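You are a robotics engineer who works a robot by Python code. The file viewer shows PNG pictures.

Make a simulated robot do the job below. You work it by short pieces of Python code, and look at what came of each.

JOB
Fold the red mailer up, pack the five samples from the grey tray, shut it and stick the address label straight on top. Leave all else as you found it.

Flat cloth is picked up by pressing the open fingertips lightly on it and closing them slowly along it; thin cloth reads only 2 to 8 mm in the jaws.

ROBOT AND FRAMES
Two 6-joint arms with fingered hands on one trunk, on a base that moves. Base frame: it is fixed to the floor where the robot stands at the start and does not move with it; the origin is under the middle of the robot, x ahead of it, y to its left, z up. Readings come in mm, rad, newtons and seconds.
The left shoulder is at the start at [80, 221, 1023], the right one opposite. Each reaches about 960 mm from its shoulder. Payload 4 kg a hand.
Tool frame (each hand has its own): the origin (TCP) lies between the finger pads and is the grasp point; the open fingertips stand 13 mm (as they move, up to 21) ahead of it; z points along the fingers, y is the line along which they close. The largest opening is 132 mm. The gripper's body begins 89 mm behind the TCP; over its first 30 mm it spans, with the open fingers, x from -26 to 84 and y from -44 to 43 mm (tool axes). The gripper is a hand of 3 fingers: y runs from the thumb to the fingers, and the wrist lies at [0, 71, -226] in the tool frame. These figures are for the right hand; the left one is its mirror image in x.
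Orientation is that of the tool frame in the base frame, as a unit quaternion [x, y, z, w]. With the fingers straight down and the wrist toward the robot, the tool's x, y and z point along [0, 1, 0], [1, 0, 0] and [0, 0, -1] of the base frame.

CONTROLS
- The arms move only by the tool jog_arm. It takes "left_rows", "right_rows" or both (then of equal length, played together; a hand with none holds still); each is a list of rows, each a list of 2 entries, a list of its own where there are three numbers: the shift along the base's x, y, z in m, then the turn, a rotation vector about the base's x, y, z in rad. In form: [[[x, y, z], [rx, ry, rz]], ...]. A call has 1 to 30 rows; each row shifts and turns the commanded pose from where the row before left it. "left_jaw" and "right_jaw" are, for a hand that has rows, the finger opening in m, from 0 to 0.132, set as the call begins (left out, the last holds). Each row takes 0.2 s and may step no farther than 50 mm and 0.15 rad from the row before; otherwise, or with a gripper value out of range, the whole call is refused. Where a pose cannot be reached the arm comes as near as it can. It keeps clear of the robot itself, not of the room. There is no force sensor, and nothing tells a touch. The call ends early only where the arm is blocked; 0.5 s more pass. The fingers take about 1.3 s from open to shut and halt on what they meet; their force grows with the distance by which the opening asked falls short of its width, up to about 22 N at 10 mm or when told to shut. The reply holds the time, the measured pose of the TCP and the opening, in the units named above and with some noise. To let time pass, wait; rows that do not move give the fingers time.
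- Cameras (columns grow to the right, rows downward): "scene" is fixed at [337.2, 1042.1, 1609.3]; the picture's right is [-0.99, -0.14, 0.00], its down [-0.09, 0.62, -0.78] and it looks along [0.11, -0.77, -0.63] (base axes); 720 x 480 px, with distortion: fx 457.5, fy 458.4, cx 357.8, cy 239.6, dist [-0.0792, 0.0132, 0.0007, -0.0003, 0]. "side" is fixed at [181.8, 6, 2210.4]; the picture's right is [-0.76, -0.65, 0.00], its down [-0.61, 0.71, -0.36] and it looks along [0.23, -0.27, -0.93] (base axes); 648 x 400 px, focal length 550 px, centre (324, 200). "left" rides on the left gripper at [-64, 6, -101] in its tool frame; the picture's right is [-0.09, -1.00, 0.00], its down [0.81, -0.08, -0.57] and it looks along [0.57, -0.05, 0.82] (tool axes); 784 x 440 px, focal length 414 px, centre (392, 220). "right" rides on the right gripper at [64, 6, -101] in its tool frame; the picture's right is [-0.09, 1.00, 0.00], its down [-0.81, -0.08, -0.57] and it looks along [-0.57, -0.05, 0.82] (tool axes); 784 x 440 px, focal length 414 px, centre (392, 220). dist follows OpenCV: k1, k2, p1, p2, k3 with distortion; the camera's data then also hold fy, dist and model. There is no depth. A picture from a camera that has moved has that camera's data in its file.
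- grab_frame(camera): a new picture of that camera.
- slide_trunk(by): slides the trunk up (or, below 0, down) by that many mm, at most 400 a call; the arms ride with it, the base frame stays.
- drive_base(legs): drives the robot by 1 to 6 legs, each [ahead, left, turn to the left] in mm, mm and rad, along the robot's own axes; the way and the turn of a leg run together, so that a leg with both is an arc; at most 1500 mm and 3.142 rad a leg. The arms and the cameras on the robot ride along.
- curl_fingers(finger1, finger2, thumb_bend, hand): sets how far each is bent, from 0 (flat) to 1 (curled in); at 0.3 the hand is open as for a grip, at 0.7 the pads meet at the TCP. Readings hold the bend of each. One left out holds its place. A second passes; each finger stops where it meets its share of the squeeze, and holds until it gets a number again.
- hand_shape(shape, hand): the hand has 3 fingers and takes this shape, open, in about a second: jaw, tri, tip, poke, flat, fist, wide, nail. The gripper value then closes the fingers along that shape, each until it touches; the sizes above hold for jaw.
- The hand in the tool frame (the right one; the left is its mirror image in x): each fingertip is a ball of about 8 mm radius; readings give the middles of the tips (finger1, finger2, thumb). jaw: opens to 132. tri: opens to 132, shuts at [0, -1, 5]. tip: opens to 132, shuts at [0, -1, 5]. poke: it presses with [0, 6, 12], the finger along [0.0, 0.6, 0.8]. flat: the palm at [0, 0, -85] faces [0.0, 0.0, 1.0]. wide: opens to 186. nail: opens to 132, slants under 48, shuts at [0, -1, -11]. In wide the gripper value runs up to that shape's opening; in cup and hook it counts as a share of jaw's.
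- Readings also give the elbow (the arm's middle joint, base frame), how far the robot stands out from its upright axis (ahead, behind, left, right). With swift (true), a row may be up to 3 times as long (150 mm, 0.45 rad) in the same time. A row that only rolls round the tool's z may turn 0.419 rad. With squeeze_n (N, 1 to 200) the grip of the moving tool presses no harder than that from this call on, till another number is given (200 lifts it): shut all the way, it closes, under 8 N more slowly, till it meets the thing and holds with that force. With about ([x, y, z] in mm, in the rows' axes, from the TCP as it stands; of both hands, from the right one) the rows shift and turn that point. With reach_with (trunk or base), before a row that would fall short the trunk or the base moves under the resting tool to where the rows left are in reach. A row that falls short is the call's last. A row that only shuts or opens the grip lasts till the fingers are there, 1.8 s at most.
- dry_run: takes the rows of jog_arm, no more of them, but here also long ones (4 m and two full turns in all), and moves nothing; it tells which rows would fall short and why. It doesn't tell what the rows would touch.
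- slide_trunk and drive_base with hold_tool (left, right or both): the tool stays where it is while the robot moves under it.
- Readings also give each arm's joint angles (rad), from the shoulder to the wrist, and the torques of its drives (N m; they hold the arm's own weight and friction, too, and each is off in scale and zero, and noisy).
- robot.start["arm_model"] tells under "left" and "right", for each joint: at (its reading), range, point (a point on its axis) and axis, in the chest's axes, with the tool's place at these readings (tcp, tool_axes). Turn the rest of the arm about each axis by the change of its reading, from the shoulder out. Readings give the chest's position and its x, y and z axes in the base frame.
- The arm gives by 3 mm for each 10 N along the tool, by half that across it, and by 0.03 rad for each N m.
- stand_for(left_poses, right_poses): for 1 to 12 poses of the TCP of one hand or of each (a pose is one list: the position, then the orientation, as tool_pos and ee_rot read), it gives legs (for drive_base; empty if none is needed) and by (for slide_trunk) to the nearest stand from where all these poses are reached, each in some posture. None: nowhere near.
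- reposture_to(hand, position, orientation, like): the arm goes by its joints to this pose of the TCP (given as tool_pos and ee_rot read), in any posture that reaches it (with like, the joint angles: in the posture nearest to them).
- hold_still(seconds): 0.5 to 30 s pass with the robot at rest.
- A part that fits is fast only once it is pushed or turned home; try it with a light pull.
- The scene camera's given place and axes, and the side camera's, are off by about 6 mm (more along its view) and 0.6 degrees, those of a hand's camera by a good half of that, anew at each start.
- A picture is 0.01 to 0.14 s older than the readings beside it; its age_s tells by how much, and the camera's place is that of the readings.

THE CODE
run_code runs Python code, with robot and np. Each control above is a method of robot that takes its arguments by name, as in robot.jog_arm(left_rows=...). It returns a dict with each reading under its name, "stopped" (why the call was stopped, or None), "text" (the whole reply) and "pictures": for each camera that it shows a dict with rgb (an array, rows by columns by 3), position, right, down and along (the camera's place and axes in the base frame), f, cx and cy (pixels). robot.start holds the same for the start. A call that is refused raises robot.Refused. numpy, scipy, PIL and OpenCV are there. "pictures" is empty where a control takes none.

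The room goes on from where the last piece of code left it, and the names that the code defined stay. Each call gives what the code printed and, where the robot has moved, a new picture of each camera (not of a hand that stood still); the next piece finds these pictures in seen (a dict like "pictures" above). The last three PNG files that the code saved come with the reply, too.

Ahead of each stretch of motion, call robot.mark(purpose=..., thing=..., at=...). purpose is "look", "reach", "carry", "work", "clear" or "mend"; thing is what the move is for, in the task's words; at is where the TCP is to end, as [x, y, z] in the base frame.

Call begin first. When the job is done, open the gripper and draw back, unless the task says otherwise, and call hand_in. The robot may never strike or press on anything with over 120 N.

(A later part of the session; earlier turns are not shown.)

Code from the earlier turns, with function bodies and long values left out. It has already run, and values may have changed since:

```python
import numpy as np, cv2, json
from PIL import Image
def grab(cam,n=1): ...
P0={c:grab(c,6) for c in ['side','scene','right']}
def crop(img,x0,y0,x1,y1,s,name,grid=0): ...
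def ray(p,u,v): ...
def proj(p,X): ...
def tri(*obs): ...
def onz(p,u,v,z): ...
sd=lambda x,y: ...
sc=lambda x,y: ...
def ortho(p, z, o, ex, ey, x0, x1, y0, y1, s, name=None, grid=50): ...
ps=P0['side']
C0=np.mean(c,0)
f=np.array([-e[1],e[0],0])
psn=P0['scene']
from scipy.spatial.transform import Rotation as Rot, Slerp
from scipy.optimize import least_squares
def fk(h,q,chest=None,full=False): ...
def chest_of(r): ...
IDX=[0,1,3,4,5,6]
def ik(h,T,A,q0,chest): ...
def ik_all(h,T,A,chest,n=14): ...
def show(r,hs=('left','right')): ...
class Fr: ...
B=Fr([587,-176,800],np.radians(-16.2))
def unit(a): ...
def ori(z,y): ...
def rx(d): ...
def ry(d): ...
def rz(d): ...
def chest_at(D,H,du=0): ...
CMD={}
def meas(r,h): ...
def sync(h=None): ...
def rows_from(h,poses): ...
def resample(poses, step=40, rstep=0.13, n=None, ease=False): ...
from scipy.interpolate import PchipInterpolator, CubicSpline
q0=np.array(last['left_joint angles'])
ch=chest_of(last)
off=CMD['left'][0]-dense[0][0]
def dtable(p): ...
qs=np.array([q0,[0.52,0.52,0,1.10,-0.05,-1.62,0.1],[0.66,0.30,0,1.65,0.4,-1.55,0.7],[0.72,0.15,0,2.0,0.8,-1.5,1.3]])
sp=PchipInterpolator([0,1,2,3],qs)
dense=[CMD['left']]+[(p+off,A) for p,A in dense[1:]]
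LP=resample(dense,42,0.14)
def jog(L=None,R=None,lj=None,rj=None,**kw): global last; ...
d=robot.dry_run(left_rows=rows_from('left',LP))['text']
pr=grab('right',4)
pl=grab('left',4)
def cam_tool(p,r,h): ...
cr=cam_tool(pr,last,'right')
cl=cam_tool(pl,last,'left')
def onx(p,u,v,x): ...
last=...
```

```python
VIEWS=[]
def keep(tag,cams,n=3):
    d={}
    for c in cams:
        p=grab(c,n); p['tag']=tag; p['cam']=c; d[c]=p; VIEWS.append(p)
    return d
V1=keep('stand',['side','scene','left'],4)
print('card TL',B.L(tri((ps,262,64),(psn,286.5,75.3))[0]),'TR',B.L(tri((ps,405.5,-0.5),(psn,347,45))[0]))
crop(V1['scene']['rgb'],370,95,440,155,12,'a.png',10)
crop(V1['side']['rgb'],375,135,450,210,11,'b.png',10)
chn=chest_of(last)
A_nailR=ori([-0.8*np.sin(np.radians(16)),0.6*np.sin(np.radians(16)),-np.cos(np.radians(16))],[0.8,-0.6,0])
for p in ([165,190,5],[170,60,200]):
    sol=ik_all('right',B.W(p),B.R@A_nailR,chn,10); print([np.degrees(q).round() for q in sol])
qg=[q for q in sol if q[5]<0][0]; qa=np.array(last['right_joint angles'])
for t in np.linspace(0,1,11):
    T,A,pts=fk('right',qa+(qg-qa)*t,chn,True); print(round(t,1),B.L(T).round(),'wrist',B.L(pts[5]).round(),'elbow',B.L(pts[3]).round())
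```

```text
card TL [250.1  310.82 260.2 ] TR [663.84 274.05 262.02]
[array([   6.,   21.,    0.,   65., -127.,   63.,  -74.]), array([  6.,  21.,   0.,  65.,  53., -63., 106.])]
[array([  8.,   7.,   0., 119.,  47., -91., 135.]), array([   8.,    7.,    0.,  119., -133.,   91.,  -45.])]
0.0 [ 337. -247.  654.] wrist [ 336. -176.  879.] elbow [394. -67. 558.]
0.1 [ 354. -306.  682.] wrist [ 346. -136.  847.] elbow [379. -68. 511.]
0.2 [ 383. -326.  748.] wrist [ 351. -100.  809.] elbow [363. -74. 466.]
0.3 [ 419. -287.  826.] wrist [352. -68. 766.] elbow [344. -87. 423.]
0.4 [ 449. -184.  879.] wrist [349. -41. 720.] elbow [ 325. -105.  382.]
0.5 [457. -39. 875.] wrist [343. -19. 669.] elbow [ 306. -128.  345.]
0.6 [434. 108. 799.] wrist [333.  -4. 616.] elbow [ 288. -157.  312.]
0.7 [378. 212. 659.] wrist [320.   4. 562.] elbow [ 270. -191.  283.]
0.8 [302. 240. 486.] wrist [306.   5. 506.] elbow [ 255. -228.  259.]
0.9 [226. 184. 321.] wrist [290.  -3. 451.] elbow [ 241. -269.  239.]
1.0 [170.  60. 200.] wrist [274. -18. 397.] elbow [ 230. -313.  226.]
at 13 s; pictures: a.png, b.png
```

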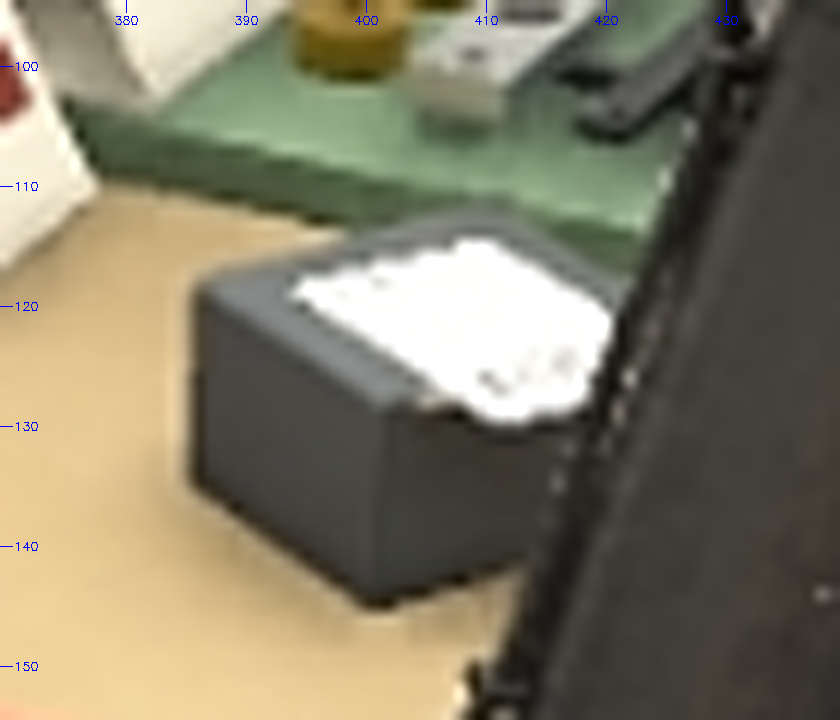

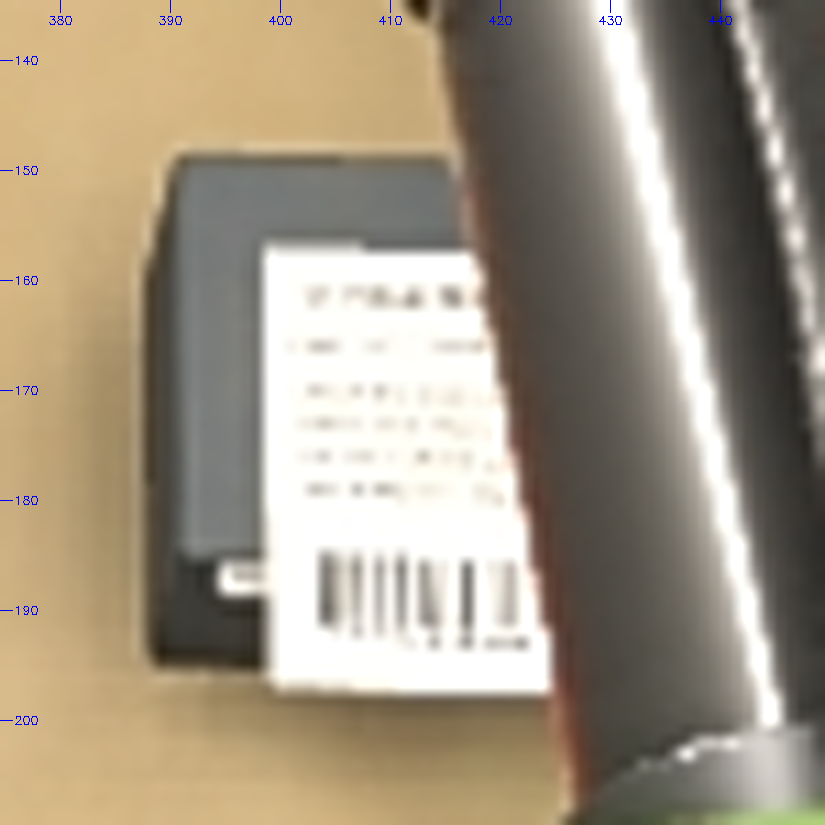

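```python
def Wp(p,A): return (B.W(p),B.R@A)
def Lp(h): return B.L(CMD[h][0]),B.R.T@CMD[h][1]
def lerp(a,b,n=20):
    sl=Slerp([0,1],Rot.from_matrix(np.array([a[1],b[1]])))
    return [(a[0]+(b[0]-a[0])*t,sl(t).as_matrix()) for t in np.linspace(0,1,n+1)]
def spline(keys,n=15):
    d=[0]
    for a,b in zip(keys[:-1],keys[1:]): d.append(d[-1]+np.sqrt(1e-3+np.linalg.norm(a[0]-b[0])+200*np.linalg.norm(Rot.from_matrix(a[1]@b[1].T).as_rotvec())))
    pp=PchipInterpolator(d,np.array([k[0] for k in keys])); sl=Slerp(d,Rot.from_matrix(np.array([k[1] for k in keys])))
    ts=np.linspace(0,d[-1],n*(len(keys)-1)+1); ts[-1]=d[-1]
    return [(pp(t),sl(t).as_matrix()) for t in ts]
def path(h,keys,step=40,rstep=0.13,n=None,smooth=True):
    K=[CMD[h]]+[Wp(*k) for k in keys]
    dense=spline(K) if smooth else sum([lerp(a,b) for a,b in zip(K[:-1],K[1:])],[])
    return resample(dense,step,rstep,n)
def dry(L=None,R=None):
    a={}
    n=max(len(L or []),len(R or []))
    if L: a['left_rows']=rows_from('left',list(L)+[L[-1]]*(n-len(L)))
    if R: a['right_rows']=rows_from('right',list(R)+[R[-1]]*(n-len(R)))
    t=robot.dry_run(**a)['text']; print('dry:',t.split('\n')[0] if t.startswith('every') else t); return t.startswith('every')
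DOWN_R=ori([0,0,-1],[1,0,0]); DOWN_L=ori([0,0,-1],[-1,0,0])
def nailori(d,tilt,thumb=False):
    d=unit(np.r_[d,0]); z=d*np.sin(np.radians(tilt))+np.array([0,0,-1])*np.cos(np.radians(tilt))
    return ori(z,d if thumb else -d)
A_hold=rx(40)@ry(15)@DOWN_R; print(A_hold)
f2=np.array([-12,34,4.5])
p_hold=np.array([60,-20,10.5])-A_hold@f2; print(p_hold)
for dz in (0,130):
    print([np.degrees(q).round() for q in ik_all('right',B.W(p_hold+[0,0,dz]),B.R@A_hold,chn,8)])
A_nl=nailori([0.81,0.59],15)
for dz in (0,90):
    print([np.degrees(q).round() for q in ik_all('left',B.W([-150,197,5+dz]),B.R@A_nl,chn,8)])
print(Lp('left'))
```

```text
[[ 0.    0.97 -0.26]
 [ 0.77  0.17  0.62]
 [ 0.64 -0.2  -0.74]]
[ 28.32 -19.26  28.28]
[array([-14., -19.,   0., 107.,  59., -56.,  62.]), array([ -14.,  -19.,    0.,  108., -121.,   56., -118.])]
[array([-14., -17.,   0., 128.,  49., -69.,  83.]), array([ -14.,  -17.,    0.,  128., -131.,   69.,  -97.])]
[array([   3.,   23.,    0.,   64., -129.,   61.,  -73.]), array([  3.,  23.,   0.,  64.,  51., -61., 108.])]
[array([  3.,  22.,   0.,  80.,  46., -72., 120.]), array([   3.,   22.,    0.,   80., -134.,   72.,  -60.])]
(array([-516.01,   79.29,  225.9 ]), array([[ 0.34, -0.85, -0.39],
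       [-0.6 , -0.52,  0.61],
       [-0.73,  0.03, -0.69]]))
at 13 s; pictures: none, as the robot has not moved
```

```python
def quat(A): return Rot.from_matrix(A).as_quat().tolist()
T,A=Wp(p_hold+[0,0,120],A_hold)
robot.mark(purpose='reach',thing='red mailer (hold its base)',at=T.tolist())
last=robot.reposture_to(hand='right',position=T.tolist(),orientation=quat(A),like=np.radians([-14,-17,0,128,49,-69,83]).tolist())
print(last['stopped'],B.L(last['right_tool_pos'])); sync('right')
robot.mark(purpose='reach',thing='red mailer (left lid flap)',at=B.W([-165,185,85]).tolist())
last=robot.hand_shape(shape='nail',hand='left')
LP=path('left',[([-300,140,170],nailori([0.7,0.65],22)),([-165,185,85],A_nl)])
if dry(L=LP): r=jog(L=LP,lj=30,rj=52)
show(last)
```

```text
None [ 27.06 -19.32 148.5 ]
dry: every row is in reach
left n 11 at [-165.7  184.6   84.1] err [-0.7 -0.4 -0.9] rot err [-0.001, 0.001, -0.002] w 29.9
right n 11 at [ 27.3 -19.3 148.1] err [ 0.2  0.1 -0.4] rot err [0.0, 0.0, 0.0] w 52.1
["left joints allow a turn about the tool's z of: [1.396, -0.698]", "right joints allow a turn about the tool's z of: [0.873, -1.396]"]
t 22.9 stopped None base [127.5, -39.5, -0.284] chest [131.1, -40.3, 1392.6]
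left [810.5, -68.4, 884.1] [-0.17, 0.977, -0.128, 0.022] w 29.9 nail [0.66, 0.66, 0.48] tips [[-11.7, 23.4, -10.9], [12.1, 23.2, -11.7], [0.2, -24.4, -11.6]]
   q [0.089, 0.356, 0.0, 1.414, 0.829, -1.267, 2.063] tau [-0.41, 14.63, -0.51, 8.41, 0.67, 0.38, -0.04]
right [560.9, -196.8, 948.1] [0.928, -0.086, 0.354, -0.072] w 52.1 nail [0.57, 0.57, 0.48] tips [[12.1, 32.7, -7.9], [-13.0, 33.7, -8.1], [0.0, -34.9, -9.3]]
   q [-0.253, -0.316, 0.0, 2.222, 0.864, -1.171, 1.414] tau [-0.25, 1.54, 0.24, 8.28, 0.47, 0.2, -0.48]
at 23 s; pictures: scene, right, left, side
```

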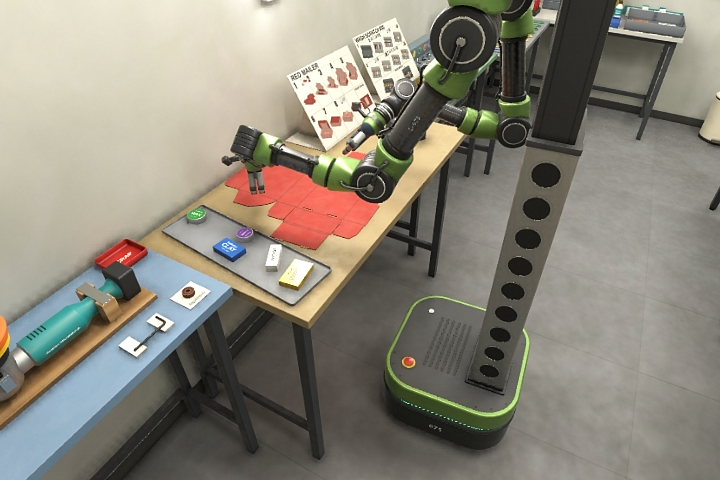

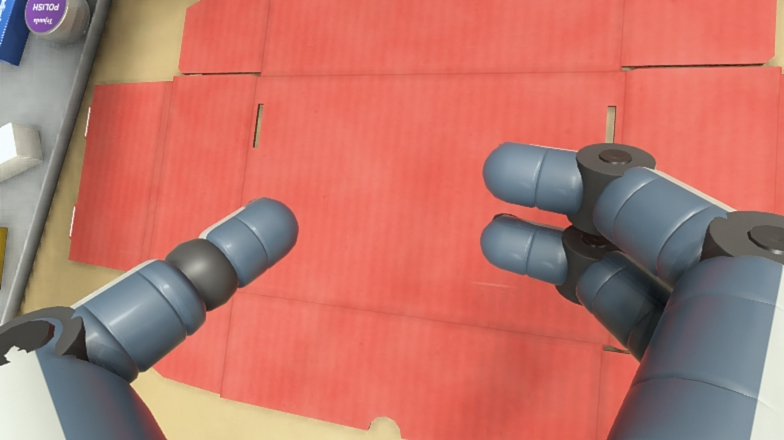

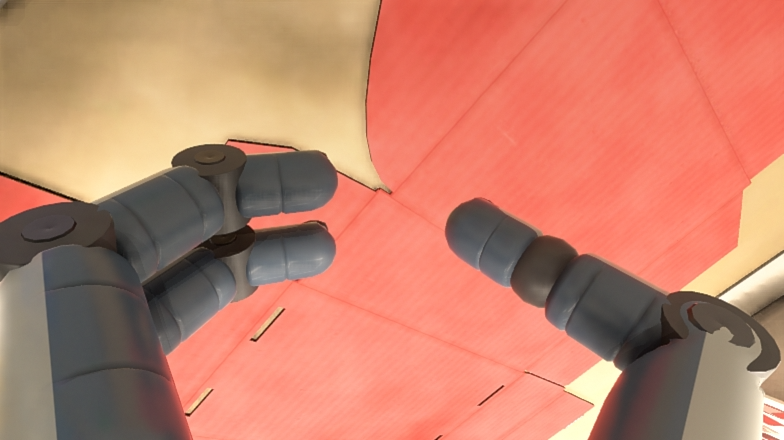

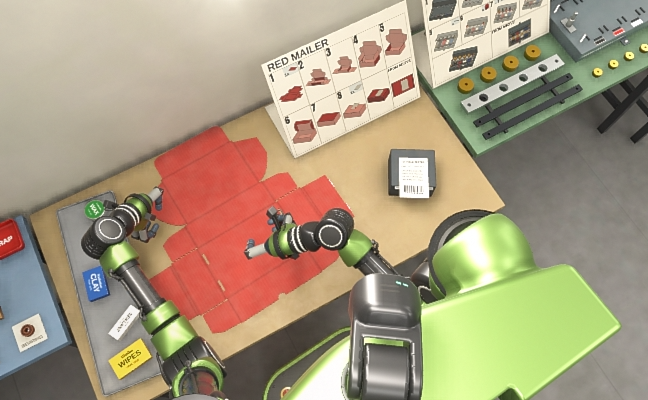

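```python
V2=keep('hover1',['left','right','side'],4)
V2['left']['T']=meas(last,'left'); V2['right']['T']=meas(last,'right')
def bortho(p,w,u0,u1,v0,v1,s,name=None,grid=20): return ortho(p,B.o[2]+w,B.o,B.R[:,0],B.R[:,1],u0,u1,v0,v1,s,name,grid)
bortho(V2['right'],2,-330,220,-180,160,2.6,'a.png')
bortho(V2['left'],2,-260,200,0,340,3,'b.png')
crop(V2['left']['rgb'],200,90,460,360,4,'c.png',20)
```

```text
at 23 s; pictures: a.png, b.png, c.png
```

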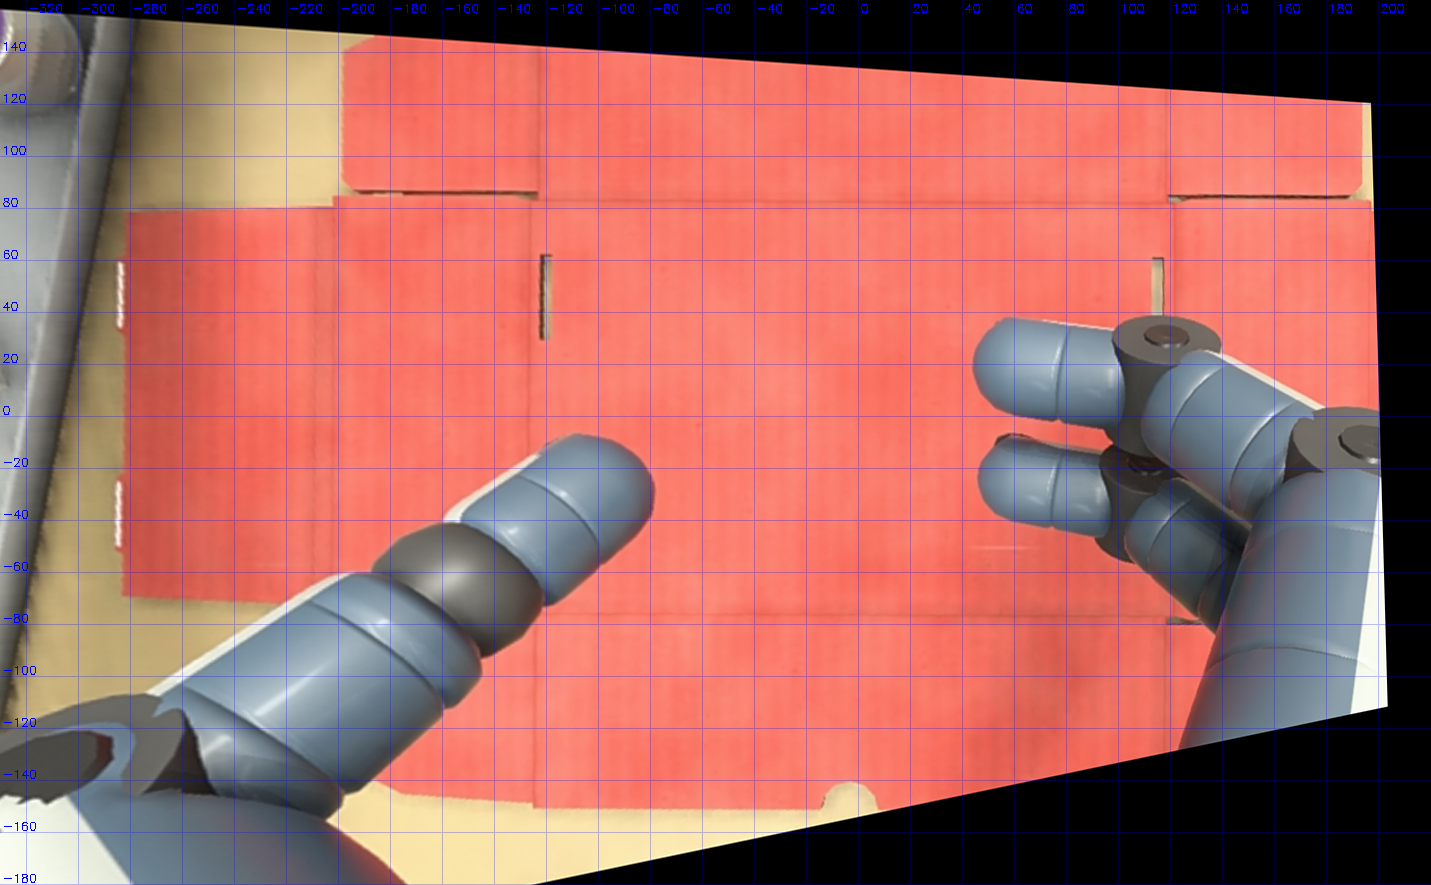

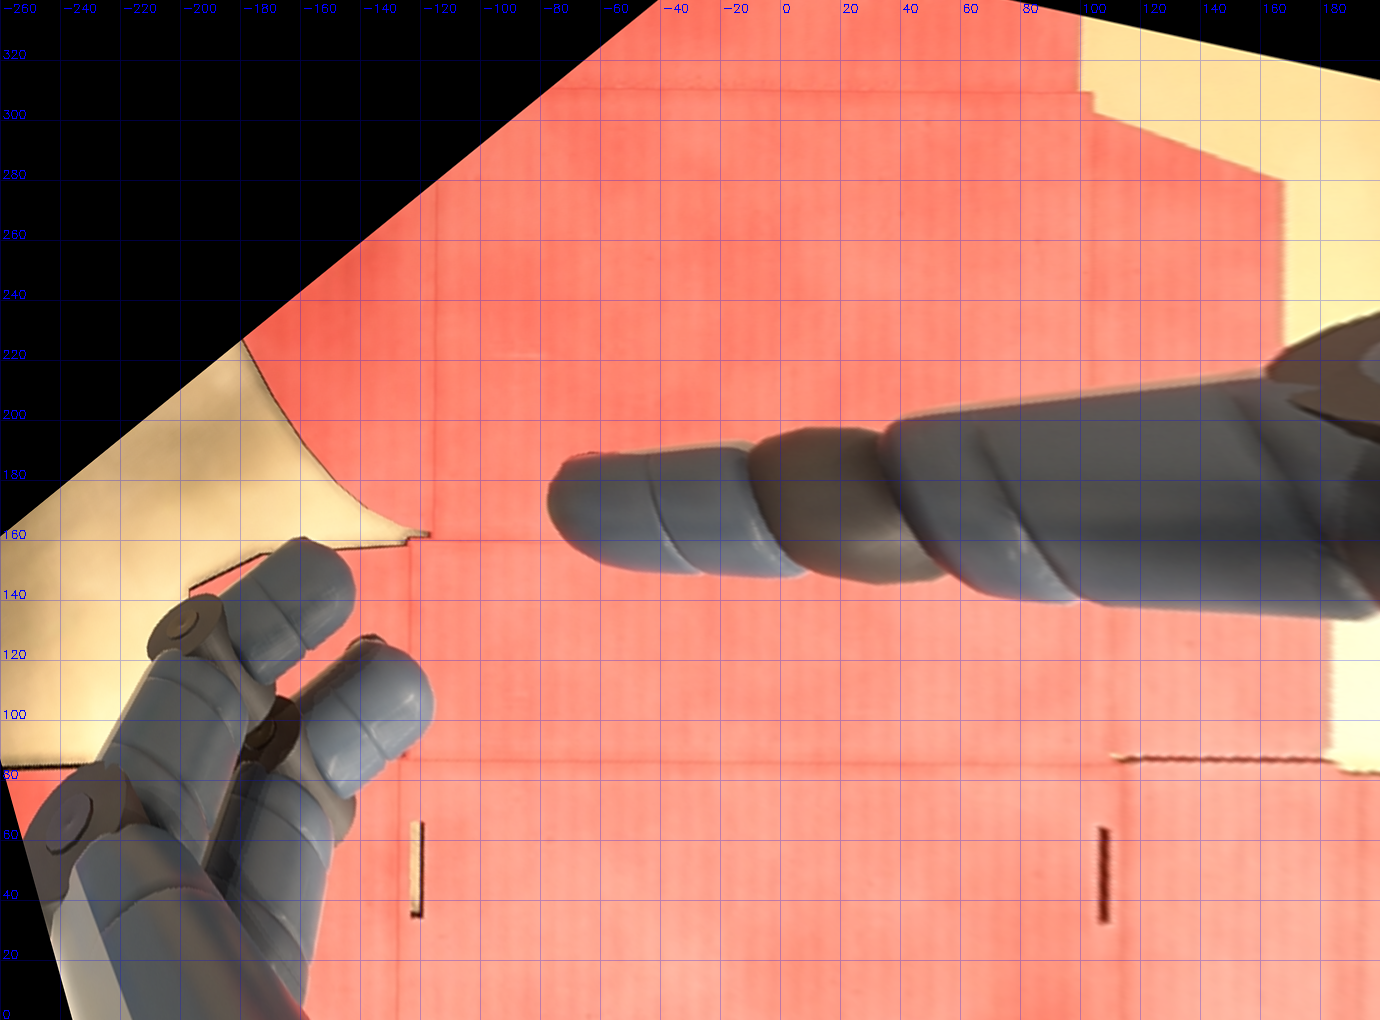

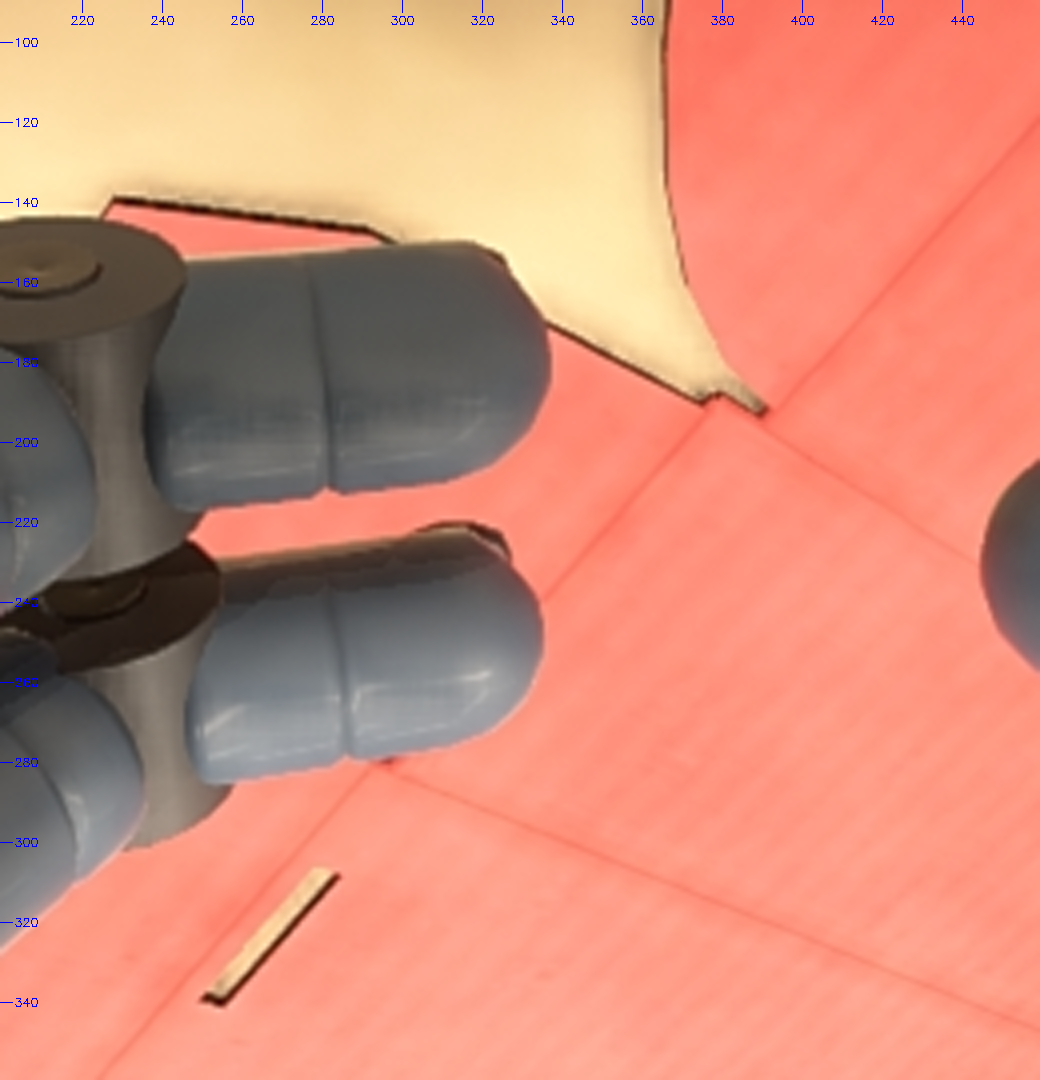

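```python
for h in ['left','right']:
    for i in range(3):
        rr=robot.grab_frame(camera=h); p=rr['pictures'][h]
        if i==0: print([k for k in rr.keys()])
        c=cam_tool(p,rr if h+'_tool_pos' in rr else last,h); print(h,c['position'],np.round(c['along'],3).tolist(),p['position'])
cr=cam_tool(V2['right'],last,'right'); cl=cam_tool(V2['left'],last,'left')
print(proj(cr,last['right_fingertips']),proj(cl,last['left_fingertips']))
def tiles(p,pts,half=12,s=12,name='a.png',cols=5):
    T=[]
    for i,(u,v) in enumerate(pts):
        M=np.array([[s,0,-(u-half)*s],[0,s,-(v-half)*s]],float)
        t=cv2.warpAffine(p['rgb'],M,(2*half*s,2*half*s),flags=cv2.INTER_CUBIC)
        c=half*s
        for k in range(-half,half+1,2):
            cv2.circle(t,(c+k*s,c),1,(0,0,255),-1); cv2.circle(t,(c,c+k*s),1,(0,0,255),-1)
        cv2.putText(t,'%d: %.1f,%.1f'%(i,u,v),(3,14),0,0.45,(0,0,0),1); cv2.rectangle(t,(0,0),(2*c-1,2*c-1),(255,255,255),1)
        T.append(t)
    while len(T)%cols: T.append(np.zeros_like(T[0]))
    Image.fromarray(np.vstack([np.hstack(T[i:i+cols]) for i in range(0,len(T),cols)])).save(name)
def ballpic(p,c,tips,name):
    T=[]
    for t in tips:
        uv=proj(c,t)[0]; half=50; s=4
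        M=np.array([[s,0,-(uv[0]-half)*s],[0,s,-(uv[1]-half)*s]],float)
        im=cv2.warpAffine(p['rgb'],M,(2*half*s,2*half*s),flags=cv2.INTER_CUBIC)
        d=unit(np.array(t)-c['position']); a=unit(np.cross(d,[0,1,0])); b=np.cross(d,a)
        q=proj(c,[np.array(t)+8*(a*np.cos(k)+b*np.sin(k)) for k in np.linspace(0,6.283,40)])
        for x in q: cv2.circle(im,tuple(((x-uv+half)*s).astype(int)),1,(0,255,0),-1)
        T.append(im)
    return np.hstack(T)
Image.fromarray(np.vstack([ballpic(V2['right'],cr,last['right_fingertips'],''),ballpic(V2['left'],cl,last['left_fingertips'],'')])).save('a.png')
```

```text
['stopped', 'text', 'taken', 'pictures']
left [-65.64   6.19 -98.97] [0.574, -0.056, 0.817] [861.7 -16.6 978.1]
left [-65.64   6.19 -98.97] [0.574, -0.056, 0.817] [861.7 -16.6 978.1]
left [-65.64   6.19 -98.97] [0.574, -0.056, 0.817] [861.7 -16.6 978.1]
['stopped', 'text', 'taken', 'pictures']
right [  63.37    6.92 -102.95] [-0.571, -0.056, 0.819] [ 537.7 -224.4 1063.7]
right [  63.37    6.92 -102.95] [-0.571, -0.056, 0.819] [ 537.7 -224.4 1063.7]
right [  63.37    6.92 -102.95] [-0.571, -0.056, 0.819] [ 537.7 -224.4 1063.7]
[[512.47 162.43]
 [510.02 240.1 ]
 [264.85 224.3 ]] [[300.91 186.9 ]
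 [304.01 262.13]
 [481.89 240.43]]
at 23 s; pictures: a.png
```

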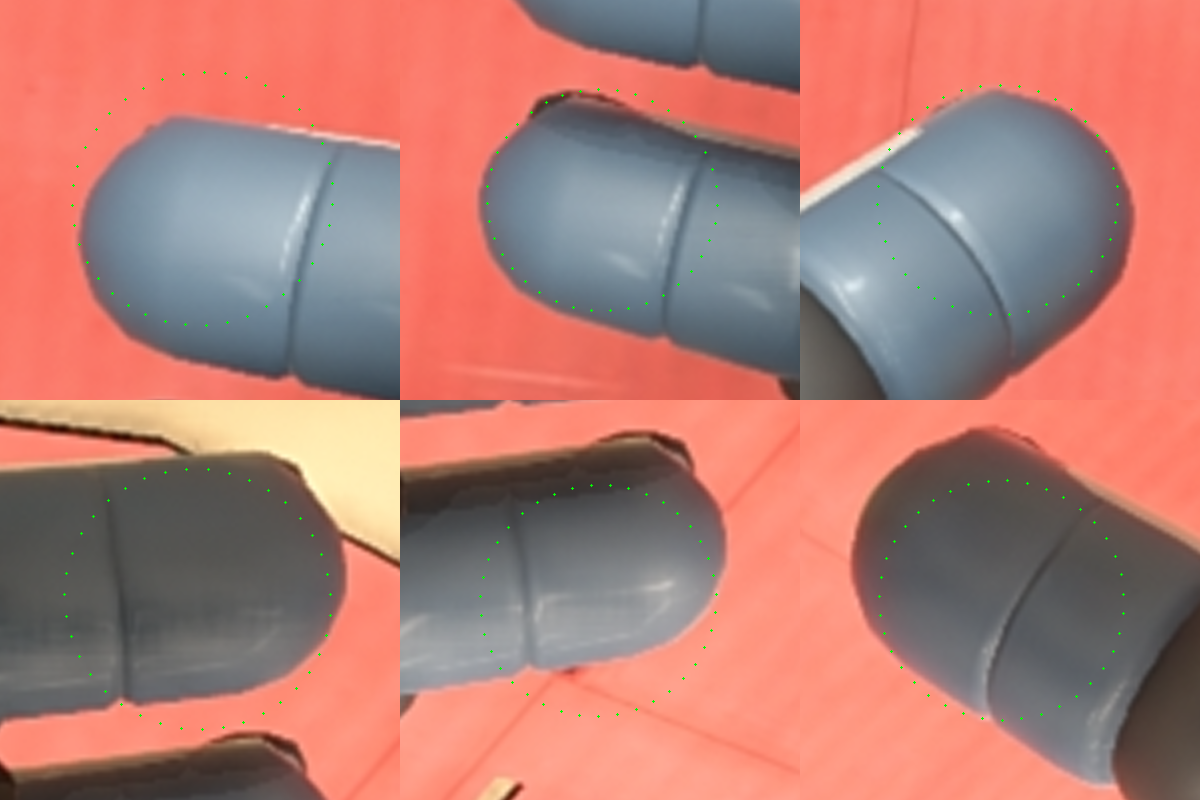

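```python
MOUNT={'left':(np.array([-64,6,-101.]),np.array([[-0.094,-0.9956,0],[0.813,-0.077,-0.577],[0.574,-0.054,0.817]])),
       'right':(np.array([64,6,-101.]),np.array([[-0.094,0.9956,0],[-0.813,-0.077,-0.577],[-0.574,-0.054,0.817]]))}
for h in MOUNT:
    U,_,Vt=np.linalg.svd(MOUNT[h][1]); MOUNT[h]=(MOUNT[h][0],U@Vt)
CAL={c:np.zeros(6) for c in ['left','right','side','scene']}
def cal(p,c=None,d=None):
    c=c or p['cam']; d=CAL[c] if d is None else d; q=dict(p)
    if c in MOUNT:
        T,A=p['T']; pos=T+A@MOUNT[c][0]; M=MOUNT[c][1]@A.T
    else: pos=np.array(p['position']); M=np.array([p['right'],p['down'],p['along']])
    pos=pos+d[:3]@M; M=Rot.from_rotvec(d[3:]).as_matrix()@M
    q['position']=pos; q['right'],q['down'],q['along']=M; return q
for c in ['side','scene']: P0[c]['cam']=c
B0=Fr(B.o.copy(),B.ang)
def o2px(p,x,y,u0,v1,s): return proj(p,B0.W([u0+x/s,v1-y/s,2]))[0]
Bs=Fr([C0[0],C0[1],800],np.arctan2(f[1],f[0]))
def s2px(p,x,y): return proj(p,Bs.W([-330+x/2,420-y/2,2]))[0]
# blank model: symmetric dims
dims0=dict(bu=123.5,bv=79.5,su=117.5,s1=58.5,s0=26.5,fv=154,iu=279,iv=74,ou=199.5,lu=112.5,lv=310,du=178,dv=280,eu=195.5,ev=136)
DK=list(dims0)
def pt(n,D):
    sg=-1 if n[0]=='L' else 1; k=n[1:]
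    return {'slotfar':(sg*D['su'],D['s1']),'slotnear':(sg*D['su'],D['s0']),'Fslotfar':(sg*D['su'],-D['s0']),'Fslotnear':(sg*D['su'],-D['s1']),
     'baseB':(sg*D['bu'],D['bv']),'baseF':(sg*D['bu'],-D['bv']),'innerfar':(sg*D['iu'],D['iv']),'innernear':(sg*D['iu'],-D['iv']),
     'outerfar':(sg*D['ou'],D['bv']+1),'lid':(sg*D['lu'],D['lv']),'dust':(sg*D['du'],D['dv']),'lidB':(sg*D['lu'],D['fv']),'notch':(0,-D['fv']+10),'earB':(sg*D['eu'],D['ev']),'earF':(sg*D['eu'],-D['ev'])}[k]+(2,)
OBS=[]
R_=V2['right']; L_=V2['left']
for n,(x,y) in {'Lslotfar':(546,254),'Lslotnear':(546,340),'Rslotfar':(1158,258),'LbaseB':(531,199),'RbaseB':(1175,204),'Linnerfar':(125,212),'Linnernear':(122,596),'Louterfar':(333,196),'Routerfar':(1371,201),'Lnotch':(850,782),'LearB':(343,50)}.items():
    OBS.append((R_,n,o2px(R_,x,y,-330,160,2.6),0.8))
for n,(x,y) in {'Lslotfar':(418,822),'Lslotnear':(417,917),'Rslotfar':(1104,828),'Rslotnear':(1104,923),'Rlid':(1093,93),'Rdust':(1284,181),'LlidB':(433,539),'LearB':(190,590),'LbaseB':(400,760)}.items():
    OBS.append((L_,n,o2px(L_,x,y,-260,340,3),1.0))
for n,(x,y) in {'Lslotfar':(423,724),'Lslotnear':(423,792),'Rslotfar':(893,724),'Rslotnear':(893,792),'LFslotfar':(423,892),'LFslotnear':(423,959),'RFslotfar':(893,892),'RFslotnear':(893,959),'Linnerfar':(102,693),'Linnernear':(102,988),'Rinnerfar':(1216,694),'Llid':(432,220),'Rlid':(886,221),'Ldust':(302,281),'Rdust':(1016,282),'LearB':(267,568),'RearB':(1049,568),'LearF':(267,1111),'RearF':(1049,1113),'Lnotch':(657,1128)}.items():
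    OBS.append((P0['side'],n,s2px(P0['side'],x,y),0.4))
for n,(x,y) in {'Linnerfar':(100,714),'Linnernear':(100,1005),'Rinnerfar':(1216,719),'Rinnernear':(1213,1011),'Ldust':(297,311),'Rdust':(1013,309),'LearB':(265,592),'RearB':(1048,594),'LearF':(264,1132),'RearF':(1049,1132),'LbaseB':(414,703),'RbaseB':(903,706),'LbaseF':(414,1018),'RbaseF':(903,1021)}.items():
    OBS.append((P0['scene'],n,s2px(P0['scene'],x,y),0.6))
TIP=[('right',np.array(last['right_fingertips'][i]),proj(cr,last['right_fingertips'][i])[0]+np.array(o)/4) for i,o in enumerate([(4,42),(-5,14),(12,12)])]
TIP+=[('left',np.array(last['left_fingertips'][i]),proj(cl,last['left_fingertips'][i])[0]+np.array(o)/4) for i,o in enumerate([(12,-22),(12,-42),(-22,-25)])]
cams=['left','right','side','scene']
def resid(x):
    Bx=Fr(x[:3],x[3]); D=dict(zip(DK,x[28:])); r=[]
    cs={c:x[4+6*i:10+6*i] for i,c in enumerate(cams)}; cache={}
    for p,n,uv,sg in OBS:
        if id(p) not in cache: cache[id(p)]=cal(p,d=cs[p['cam']])
        r+=list((proj(cache[id(p)],Bx.W(pt(n,D)))[0]-uv)/sg)
    for h,t,uv in TIP:
        q=dict(V2[h]); q['T']=(np.zeros(3),np.eye(3)); r+=list((proj(cal(q,d=cs[h]),t)[0]-uv)/4)
    for c in cams:
        k=0.55 if c in MOUNT else 1; r+=list(cs[c][:3]/(k*np.array([4,4,7])))+list(cs[c][3:]/(k*0.008))
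    r+=[(D[k]-dims0[k])/5 for k in DK]
    return np.array(r)
x0=np.r_[B.o,B.ang,np.zeros(24),[dims0[k] for k in DK]]
s=least_squares(resid,x0,x_scale='jac'); x=s.x; cov=np.linalg.inv(s.jac.T@s.jac)
print(x[:3],np.degrees(x[3]),np.sqrt(np.diag(cov))[:4],s.cost); DM=dict(zip(DK,x[28:].round(1))); print(DM)
for i,c in enumerate(cams): CAL[c]=x[4+6*i:10+6*i]; print(c,CAL[c][:3],np.degrees(CAL[c][3:]))
print(s.fun[:2*len(OBS)+12].reshape(-1,2).round(1).tolist())
B=Fr(x[:3],x[3])
```

```text
[ 591.9  -175.29  800.41] -16.446225164615907 [0.69 0.64 1.06 0.  ] 10.622271464532636
{'bu': np.float64(123.6), 'bv': np.float64(79.2), 'su': np.float64(117.4), 's1': np.float64(58.2), 's0': np.float64(25.2), 'fv': np.float64(154.1), 'iu': np.float64(278.6), 'iv': np.float64(73.6), 'ou': np.float64(199.3), 'lu': np.float64(113.0), 'lv': np.float64(309.6), 'du': np.float64(178.5), 'dv': np.float64(279.7), 'eu': np.float64(195.6), 'ev': np.float64(136.1)}
left [-0.22 -0.25 -4.23] [-0.14 -0.34 -0.04]
right [ 0.39 -0.16 -1.45] [-0.13 -0.03  0.01]
side [-0.91 -1.42 -0.02] [ 0.06  0.01 -0.2 ]
scene [-1.88 -1.06 -2.12] [-0.04  0.38 -0.27]
[[0.2, 0.1], [0.1, 0.1], [0.2, -0.2], [-0.3, 0.2], [-0.4, -0.6], [-0.1, -0.3], [0.7, -0.0], [-0.2, -0.3], [-0.1, 0.8], [0.3, 0.4], [-0.2, -0.2], [0.1, -0.6], [-0.3, 0.1], [0.4, -0.4], [-0.2, -0.0], [0.6, 0.0], [0.1, 0.2], [-0.6, 0.3], [0.0, 0.6], [0.2, -0.4], [0.2, -0.0], [-0.3, -0.8], [0.2, 0.2], [-0.3, -0.5], [-0.1, -0.4], [-0.4, -0.8], [-0.1, -0.1], [-0.4, -0.5], [-0.2, 0.3], [-0.6, 0.1], [-0.1, 0.1], [0.7, 0.3], [-0.2, 0.5], [0.1, 0.1], [-0.1, -0.1], [0.2, 0.1], [0.6, 0.1], [0.2, 0.9], [0.2, 0.2], [0.6, 0.3], [0.1, -0.1], [0.2, -0.1], [-0.2, 0.3], [0.2, -0.2], [-0.2, -0.5], [0.1, 0.3], [-0.1, -0.2], [0.0, 0.1], [-0.2, -0.6], [0.6, 0.0], [-0.3, 0.7], [0.1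, -0.0], [-0.4, 0.5], [0.1, -0.2], [-0.1, -1.1], [0.4, 0.4], [-0.5, 0.6], [0.1, -0.3], [-0.1, 0.4], [0.1, -0.4]]
at 23 s; pictures: none, as the robot has not moved
```

```python
def keep(tag,cams,n=3):
    d={}
    for c in cams:
        p=grab(c,n); p['tag']=tag; p['cam']=c
        if c in MOUNT: p['T']=meas(last,c)
        VIEWS.append(p); d[c]=cal(p)
    return d
pl=cal(V2['left'])
bortho(pl,2,-210,-100,130,240,9,'a.png',10)
def jac(h,r):
    ch=chest_of(r); q=np.array(r[h+'_joint angles']); T,A=fk(h,q,ch); J=[]
    for i in IDX:
        d=np.zeros(7); d[i]=1e-4; T2,A2=fk(h,q+d,ch); J.append(np.r_[(T2-T)/1000,Rot.from_matrix(A2@A.T).as_rotvec()]/1e-4)
    return np.array(J).T
def force(h,r,r0):
    # force the hand exerts (box axes), from torque change
    dt=(np.array(r[h+'_joint torques'])-np.array(r0[h+'_joint torques']))[IDX]; Wt=1/np.array([.35,.4,.3,.08,.08,.06])
    F=np.linalg.lstsq(jac(h,r)[:3].T*Wt[:,None],dt*Wt,rcond=None)[0]; return (F@B.R).round(1)
def tipsB(r,h):
    T,A=meas(r,h); return B.L(np.array(r[h+'_fingertips'])@A.T+T).round(1)
print(tipsB(last,'left'),tipsB(last,'right'))
```

```text
[[-191.8  173.8   88.2]
 [-177.8  154.6   89. ]
 [-147.7  191.4  101.2]] [[ 63.  -13.7 155. ]
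 [ 64.1 -32.8 138.7]
 [ -1.9 -35.4 161.4]]
at 23 s; pictures: a.png
```

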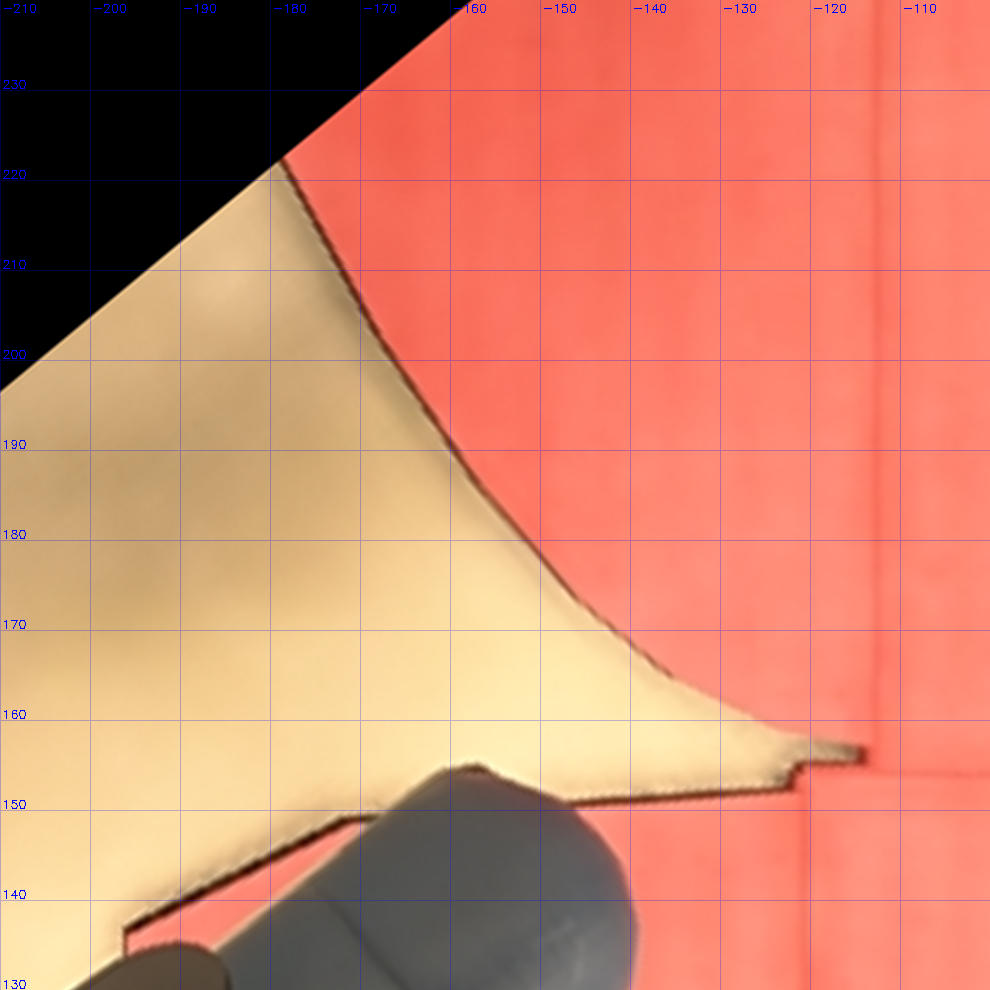

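```python
r_free=last
nL=np.array([0.856,0.516,0]); eL=np.array([-166,201.7,0])
A_nl=nailori(nL[:2],8); NAIL=np.array([0,23,0.])
def at(p,A,t): return (np.array(p,float)-A@np.array(t,float),A)
f2=np.array([-12.4,33.5,-8.1])
RP=path('right',[at([62,-20,22],A_hold,f2)],35)+path('right',[at([62,-20,14],A_hold,f2)],500)+path('right',[at([62,-20,9.5],A_hold,f2)],500)
LP=path('left',[at(eL-9*nL+[0,0,14],A_nl,NAIL)],25,n=4)+[Wp(*at(eL-8*nL+[0,0,5],A_nl,NAIL)),Wp(*at(eL-8*nL+[0,0,1.5],A_nl,NAIL))]
robot.mark(purpose='reach',thing='red mailer (base and left lid flap)',at=LP[-1][0].tolist())
if dry(LP,RP): r=jog(LP,RP,lj=36)
show(r); print(tipsB(r,'left'),tipsB(r,'right'),force('left',r,r_free),force('right',r,r_free))
```

```text
dry: every row is in reach
left n 6 at [-154.8  211.4    5.2] err [-1.4  2.1  0.5] rot err [0.001, -0.001, -0.0] w 35.3
right n 6 at [ 29.3 -11.5  18.8] err [ 1.7 -0.4  0.7] rot err [-0.001, 0.002, -0.004] w 51.6
["left joints allow a turn about the tool's z of: [0.698, -0.873]", "right joints allow a turn about the tool's z of: [1.047, -5.061]"]
t 24.8 stopped None base [127.5, -39.6, -0.284] chest [131.2, -40.5, 1392.7]
left [838.5, -86.7, 805.6] [-0.127, 0.989, -0.07, 0.009] w 35.3 nail [0.64, 0.64, 0.48] tips [[-12.0, 25.9, -11.4], [11.4, 25.6, -11.2], [0.4, -27.3, -12.7]]
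   q [0.037, 0.532, 0.0, 0.944, 0.803, -1.138, 1.848] tau [-0.61, 17.69, -0.73, 8.14, 0.49, 0.19, 0.05]
right [572.6, -200.1, 819.2] [0.928, -0.091, 0.353, -0.073] w 51.6 nail [0.57, 0.58, 0.48] tips [[12.1, 32.7, -7.9], [-12.2, 32.8, -9.3], [0.0, -34.9, -9.3]]
   q [-0.248, -0.291, 0.0, 1.826, 1.037, -0.953, 1.073] tau [-0.46, 0.22, -0.59, 6.0, 0.29, -0.37, -0.1]
[[-184.3  207.6   12.8]
 [-172.   187.8   12.7]
 [-133.   224.1   21.6]] [[ 62.9  -1.8  25.9]
 [ 63.3 -21.3  11.3]
 [ -2.1 -22.9  32.6]] [-1.3 -1.4  3.2] [-1.5 -0.2 -4.7]
at 25 s; pictures: scene, right, left, side
```

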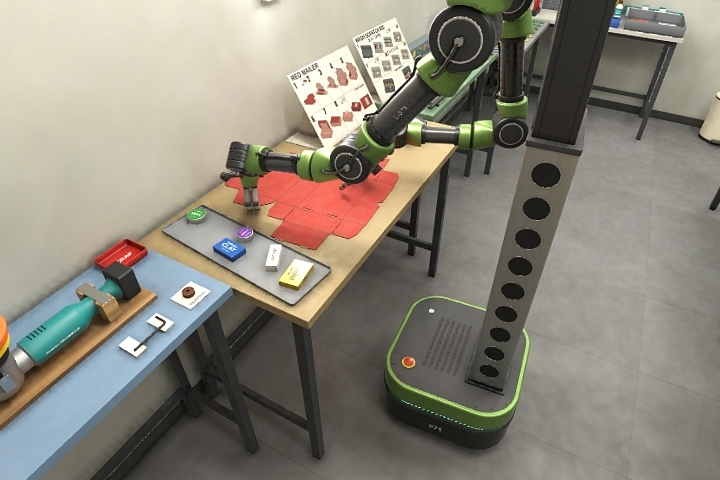

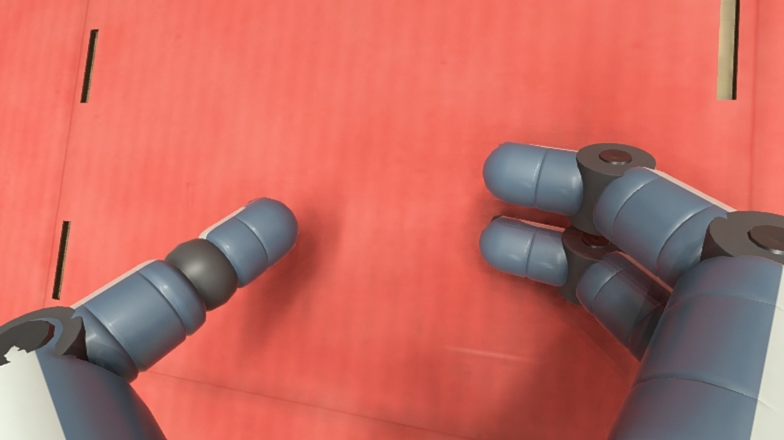

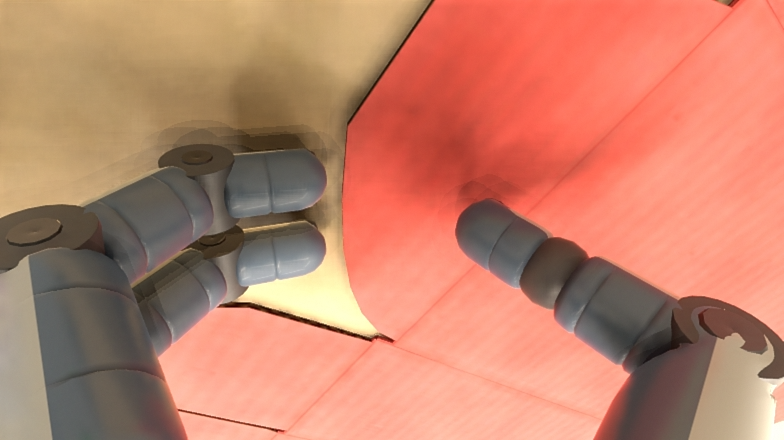

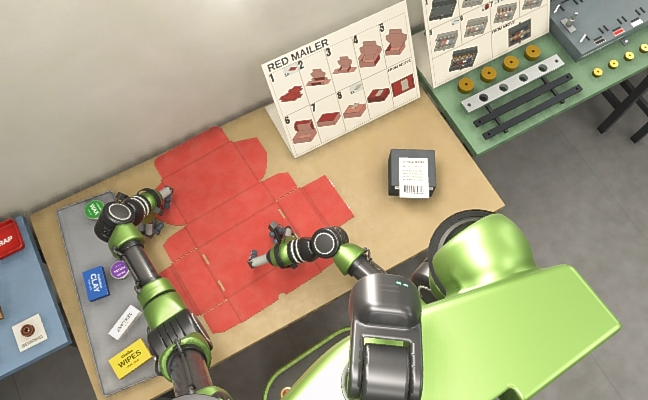

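```python
def rel(h,steps):
    p,A=CMD[h]; out=[]
    for s in steps:
        p=p+B.R@np.array(s[:3],float)
        out.append((p,A))
    return out
r_l0=r
robot.mark(purpose='work',thing='red mailer (nails under the lid flap)',at=(CMD['left'][0]+B.R@(11*nL+[0,0,-4.5])).tolist())
r=jog(rel('left',[[0,0,-4.5],3*nL,3*nL,2.5*nL,2.5*nL]),rel('right',[[0,0,-2.5]]))
show(r); print(tipsB(r,'left'),tipsB(r,'right'),force('left',r,r_l0),force('right',r,r_free))
V=keep('nail1',['left','right'],3)
crop(V['left']['rgb'],230,100,430,320,5,'a.png',20)
```

```text
left n 5 at [-146.   215.    -0.4] err [-2.1 -0.1 -0.6] rot err [-0.001, 0.002, 0.002] w 36.4
right n 5 at [ 29.4 -11.5  18.7] err [ 1.8 -0.4  3.1] rot err [0.001, 0.002, -0.004] w 51.6
["left joints allow a turn about the tool's z of: [0.698, -0.873]", "right joints allow a turn about the tool's z of: [1.047, -5.061]"]
t 26.2 stopped None base [127.5, -39.5, -0.284] chest [130.6, -40.1, 1392.0]
left [839.4, -96.1, 800.0] [-0.128, 0.989, -0.068, 0.009] w 36.4 nail [0.63, 0.63, 0.48] tips [[-12.2, 26.8, -11.7], [11.4, 27.3, -11.2], [0.4, -27.3, -12.7]]
   q [0.021, 0.559, 0.0, 0.888, 0.806, -1.107, 1.84] tau [-1.47, 17.67, -0.7, 7.44, 0.76, 0.29, -0.03]
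right [572.6, -200.2, 819.1] [0.928, -0.091, 0.354, -0.073] w 51.6 nail [0.57, 0.58, 0.48] tips [[12.1, 32.7, -7.9], [-12.2, 32.8, -9.3], [0.0, -34.9, -9.3]]
   q [-0.248, -0.29, 0.0, 1.824, 1.031, -0.951, 1.075] tau [-0.75, -0.88, -0.64, 3.67, -0.14, -0.72, 0.2]
[[-176.4  210.8    7.5]
 [-164.6  190.4    6.9]
 [-124.2  227.7   15.9]] [[ 63.   -1.8  25.8]
 [ 63.4 -21.2  11.1]
 [ -2.  -22.9  32.5]] [ 1.8  1.5 -1.9] [ -2.7   1.1 -10.3]
at 26 s; pictures: scene, left, side, a.png
```

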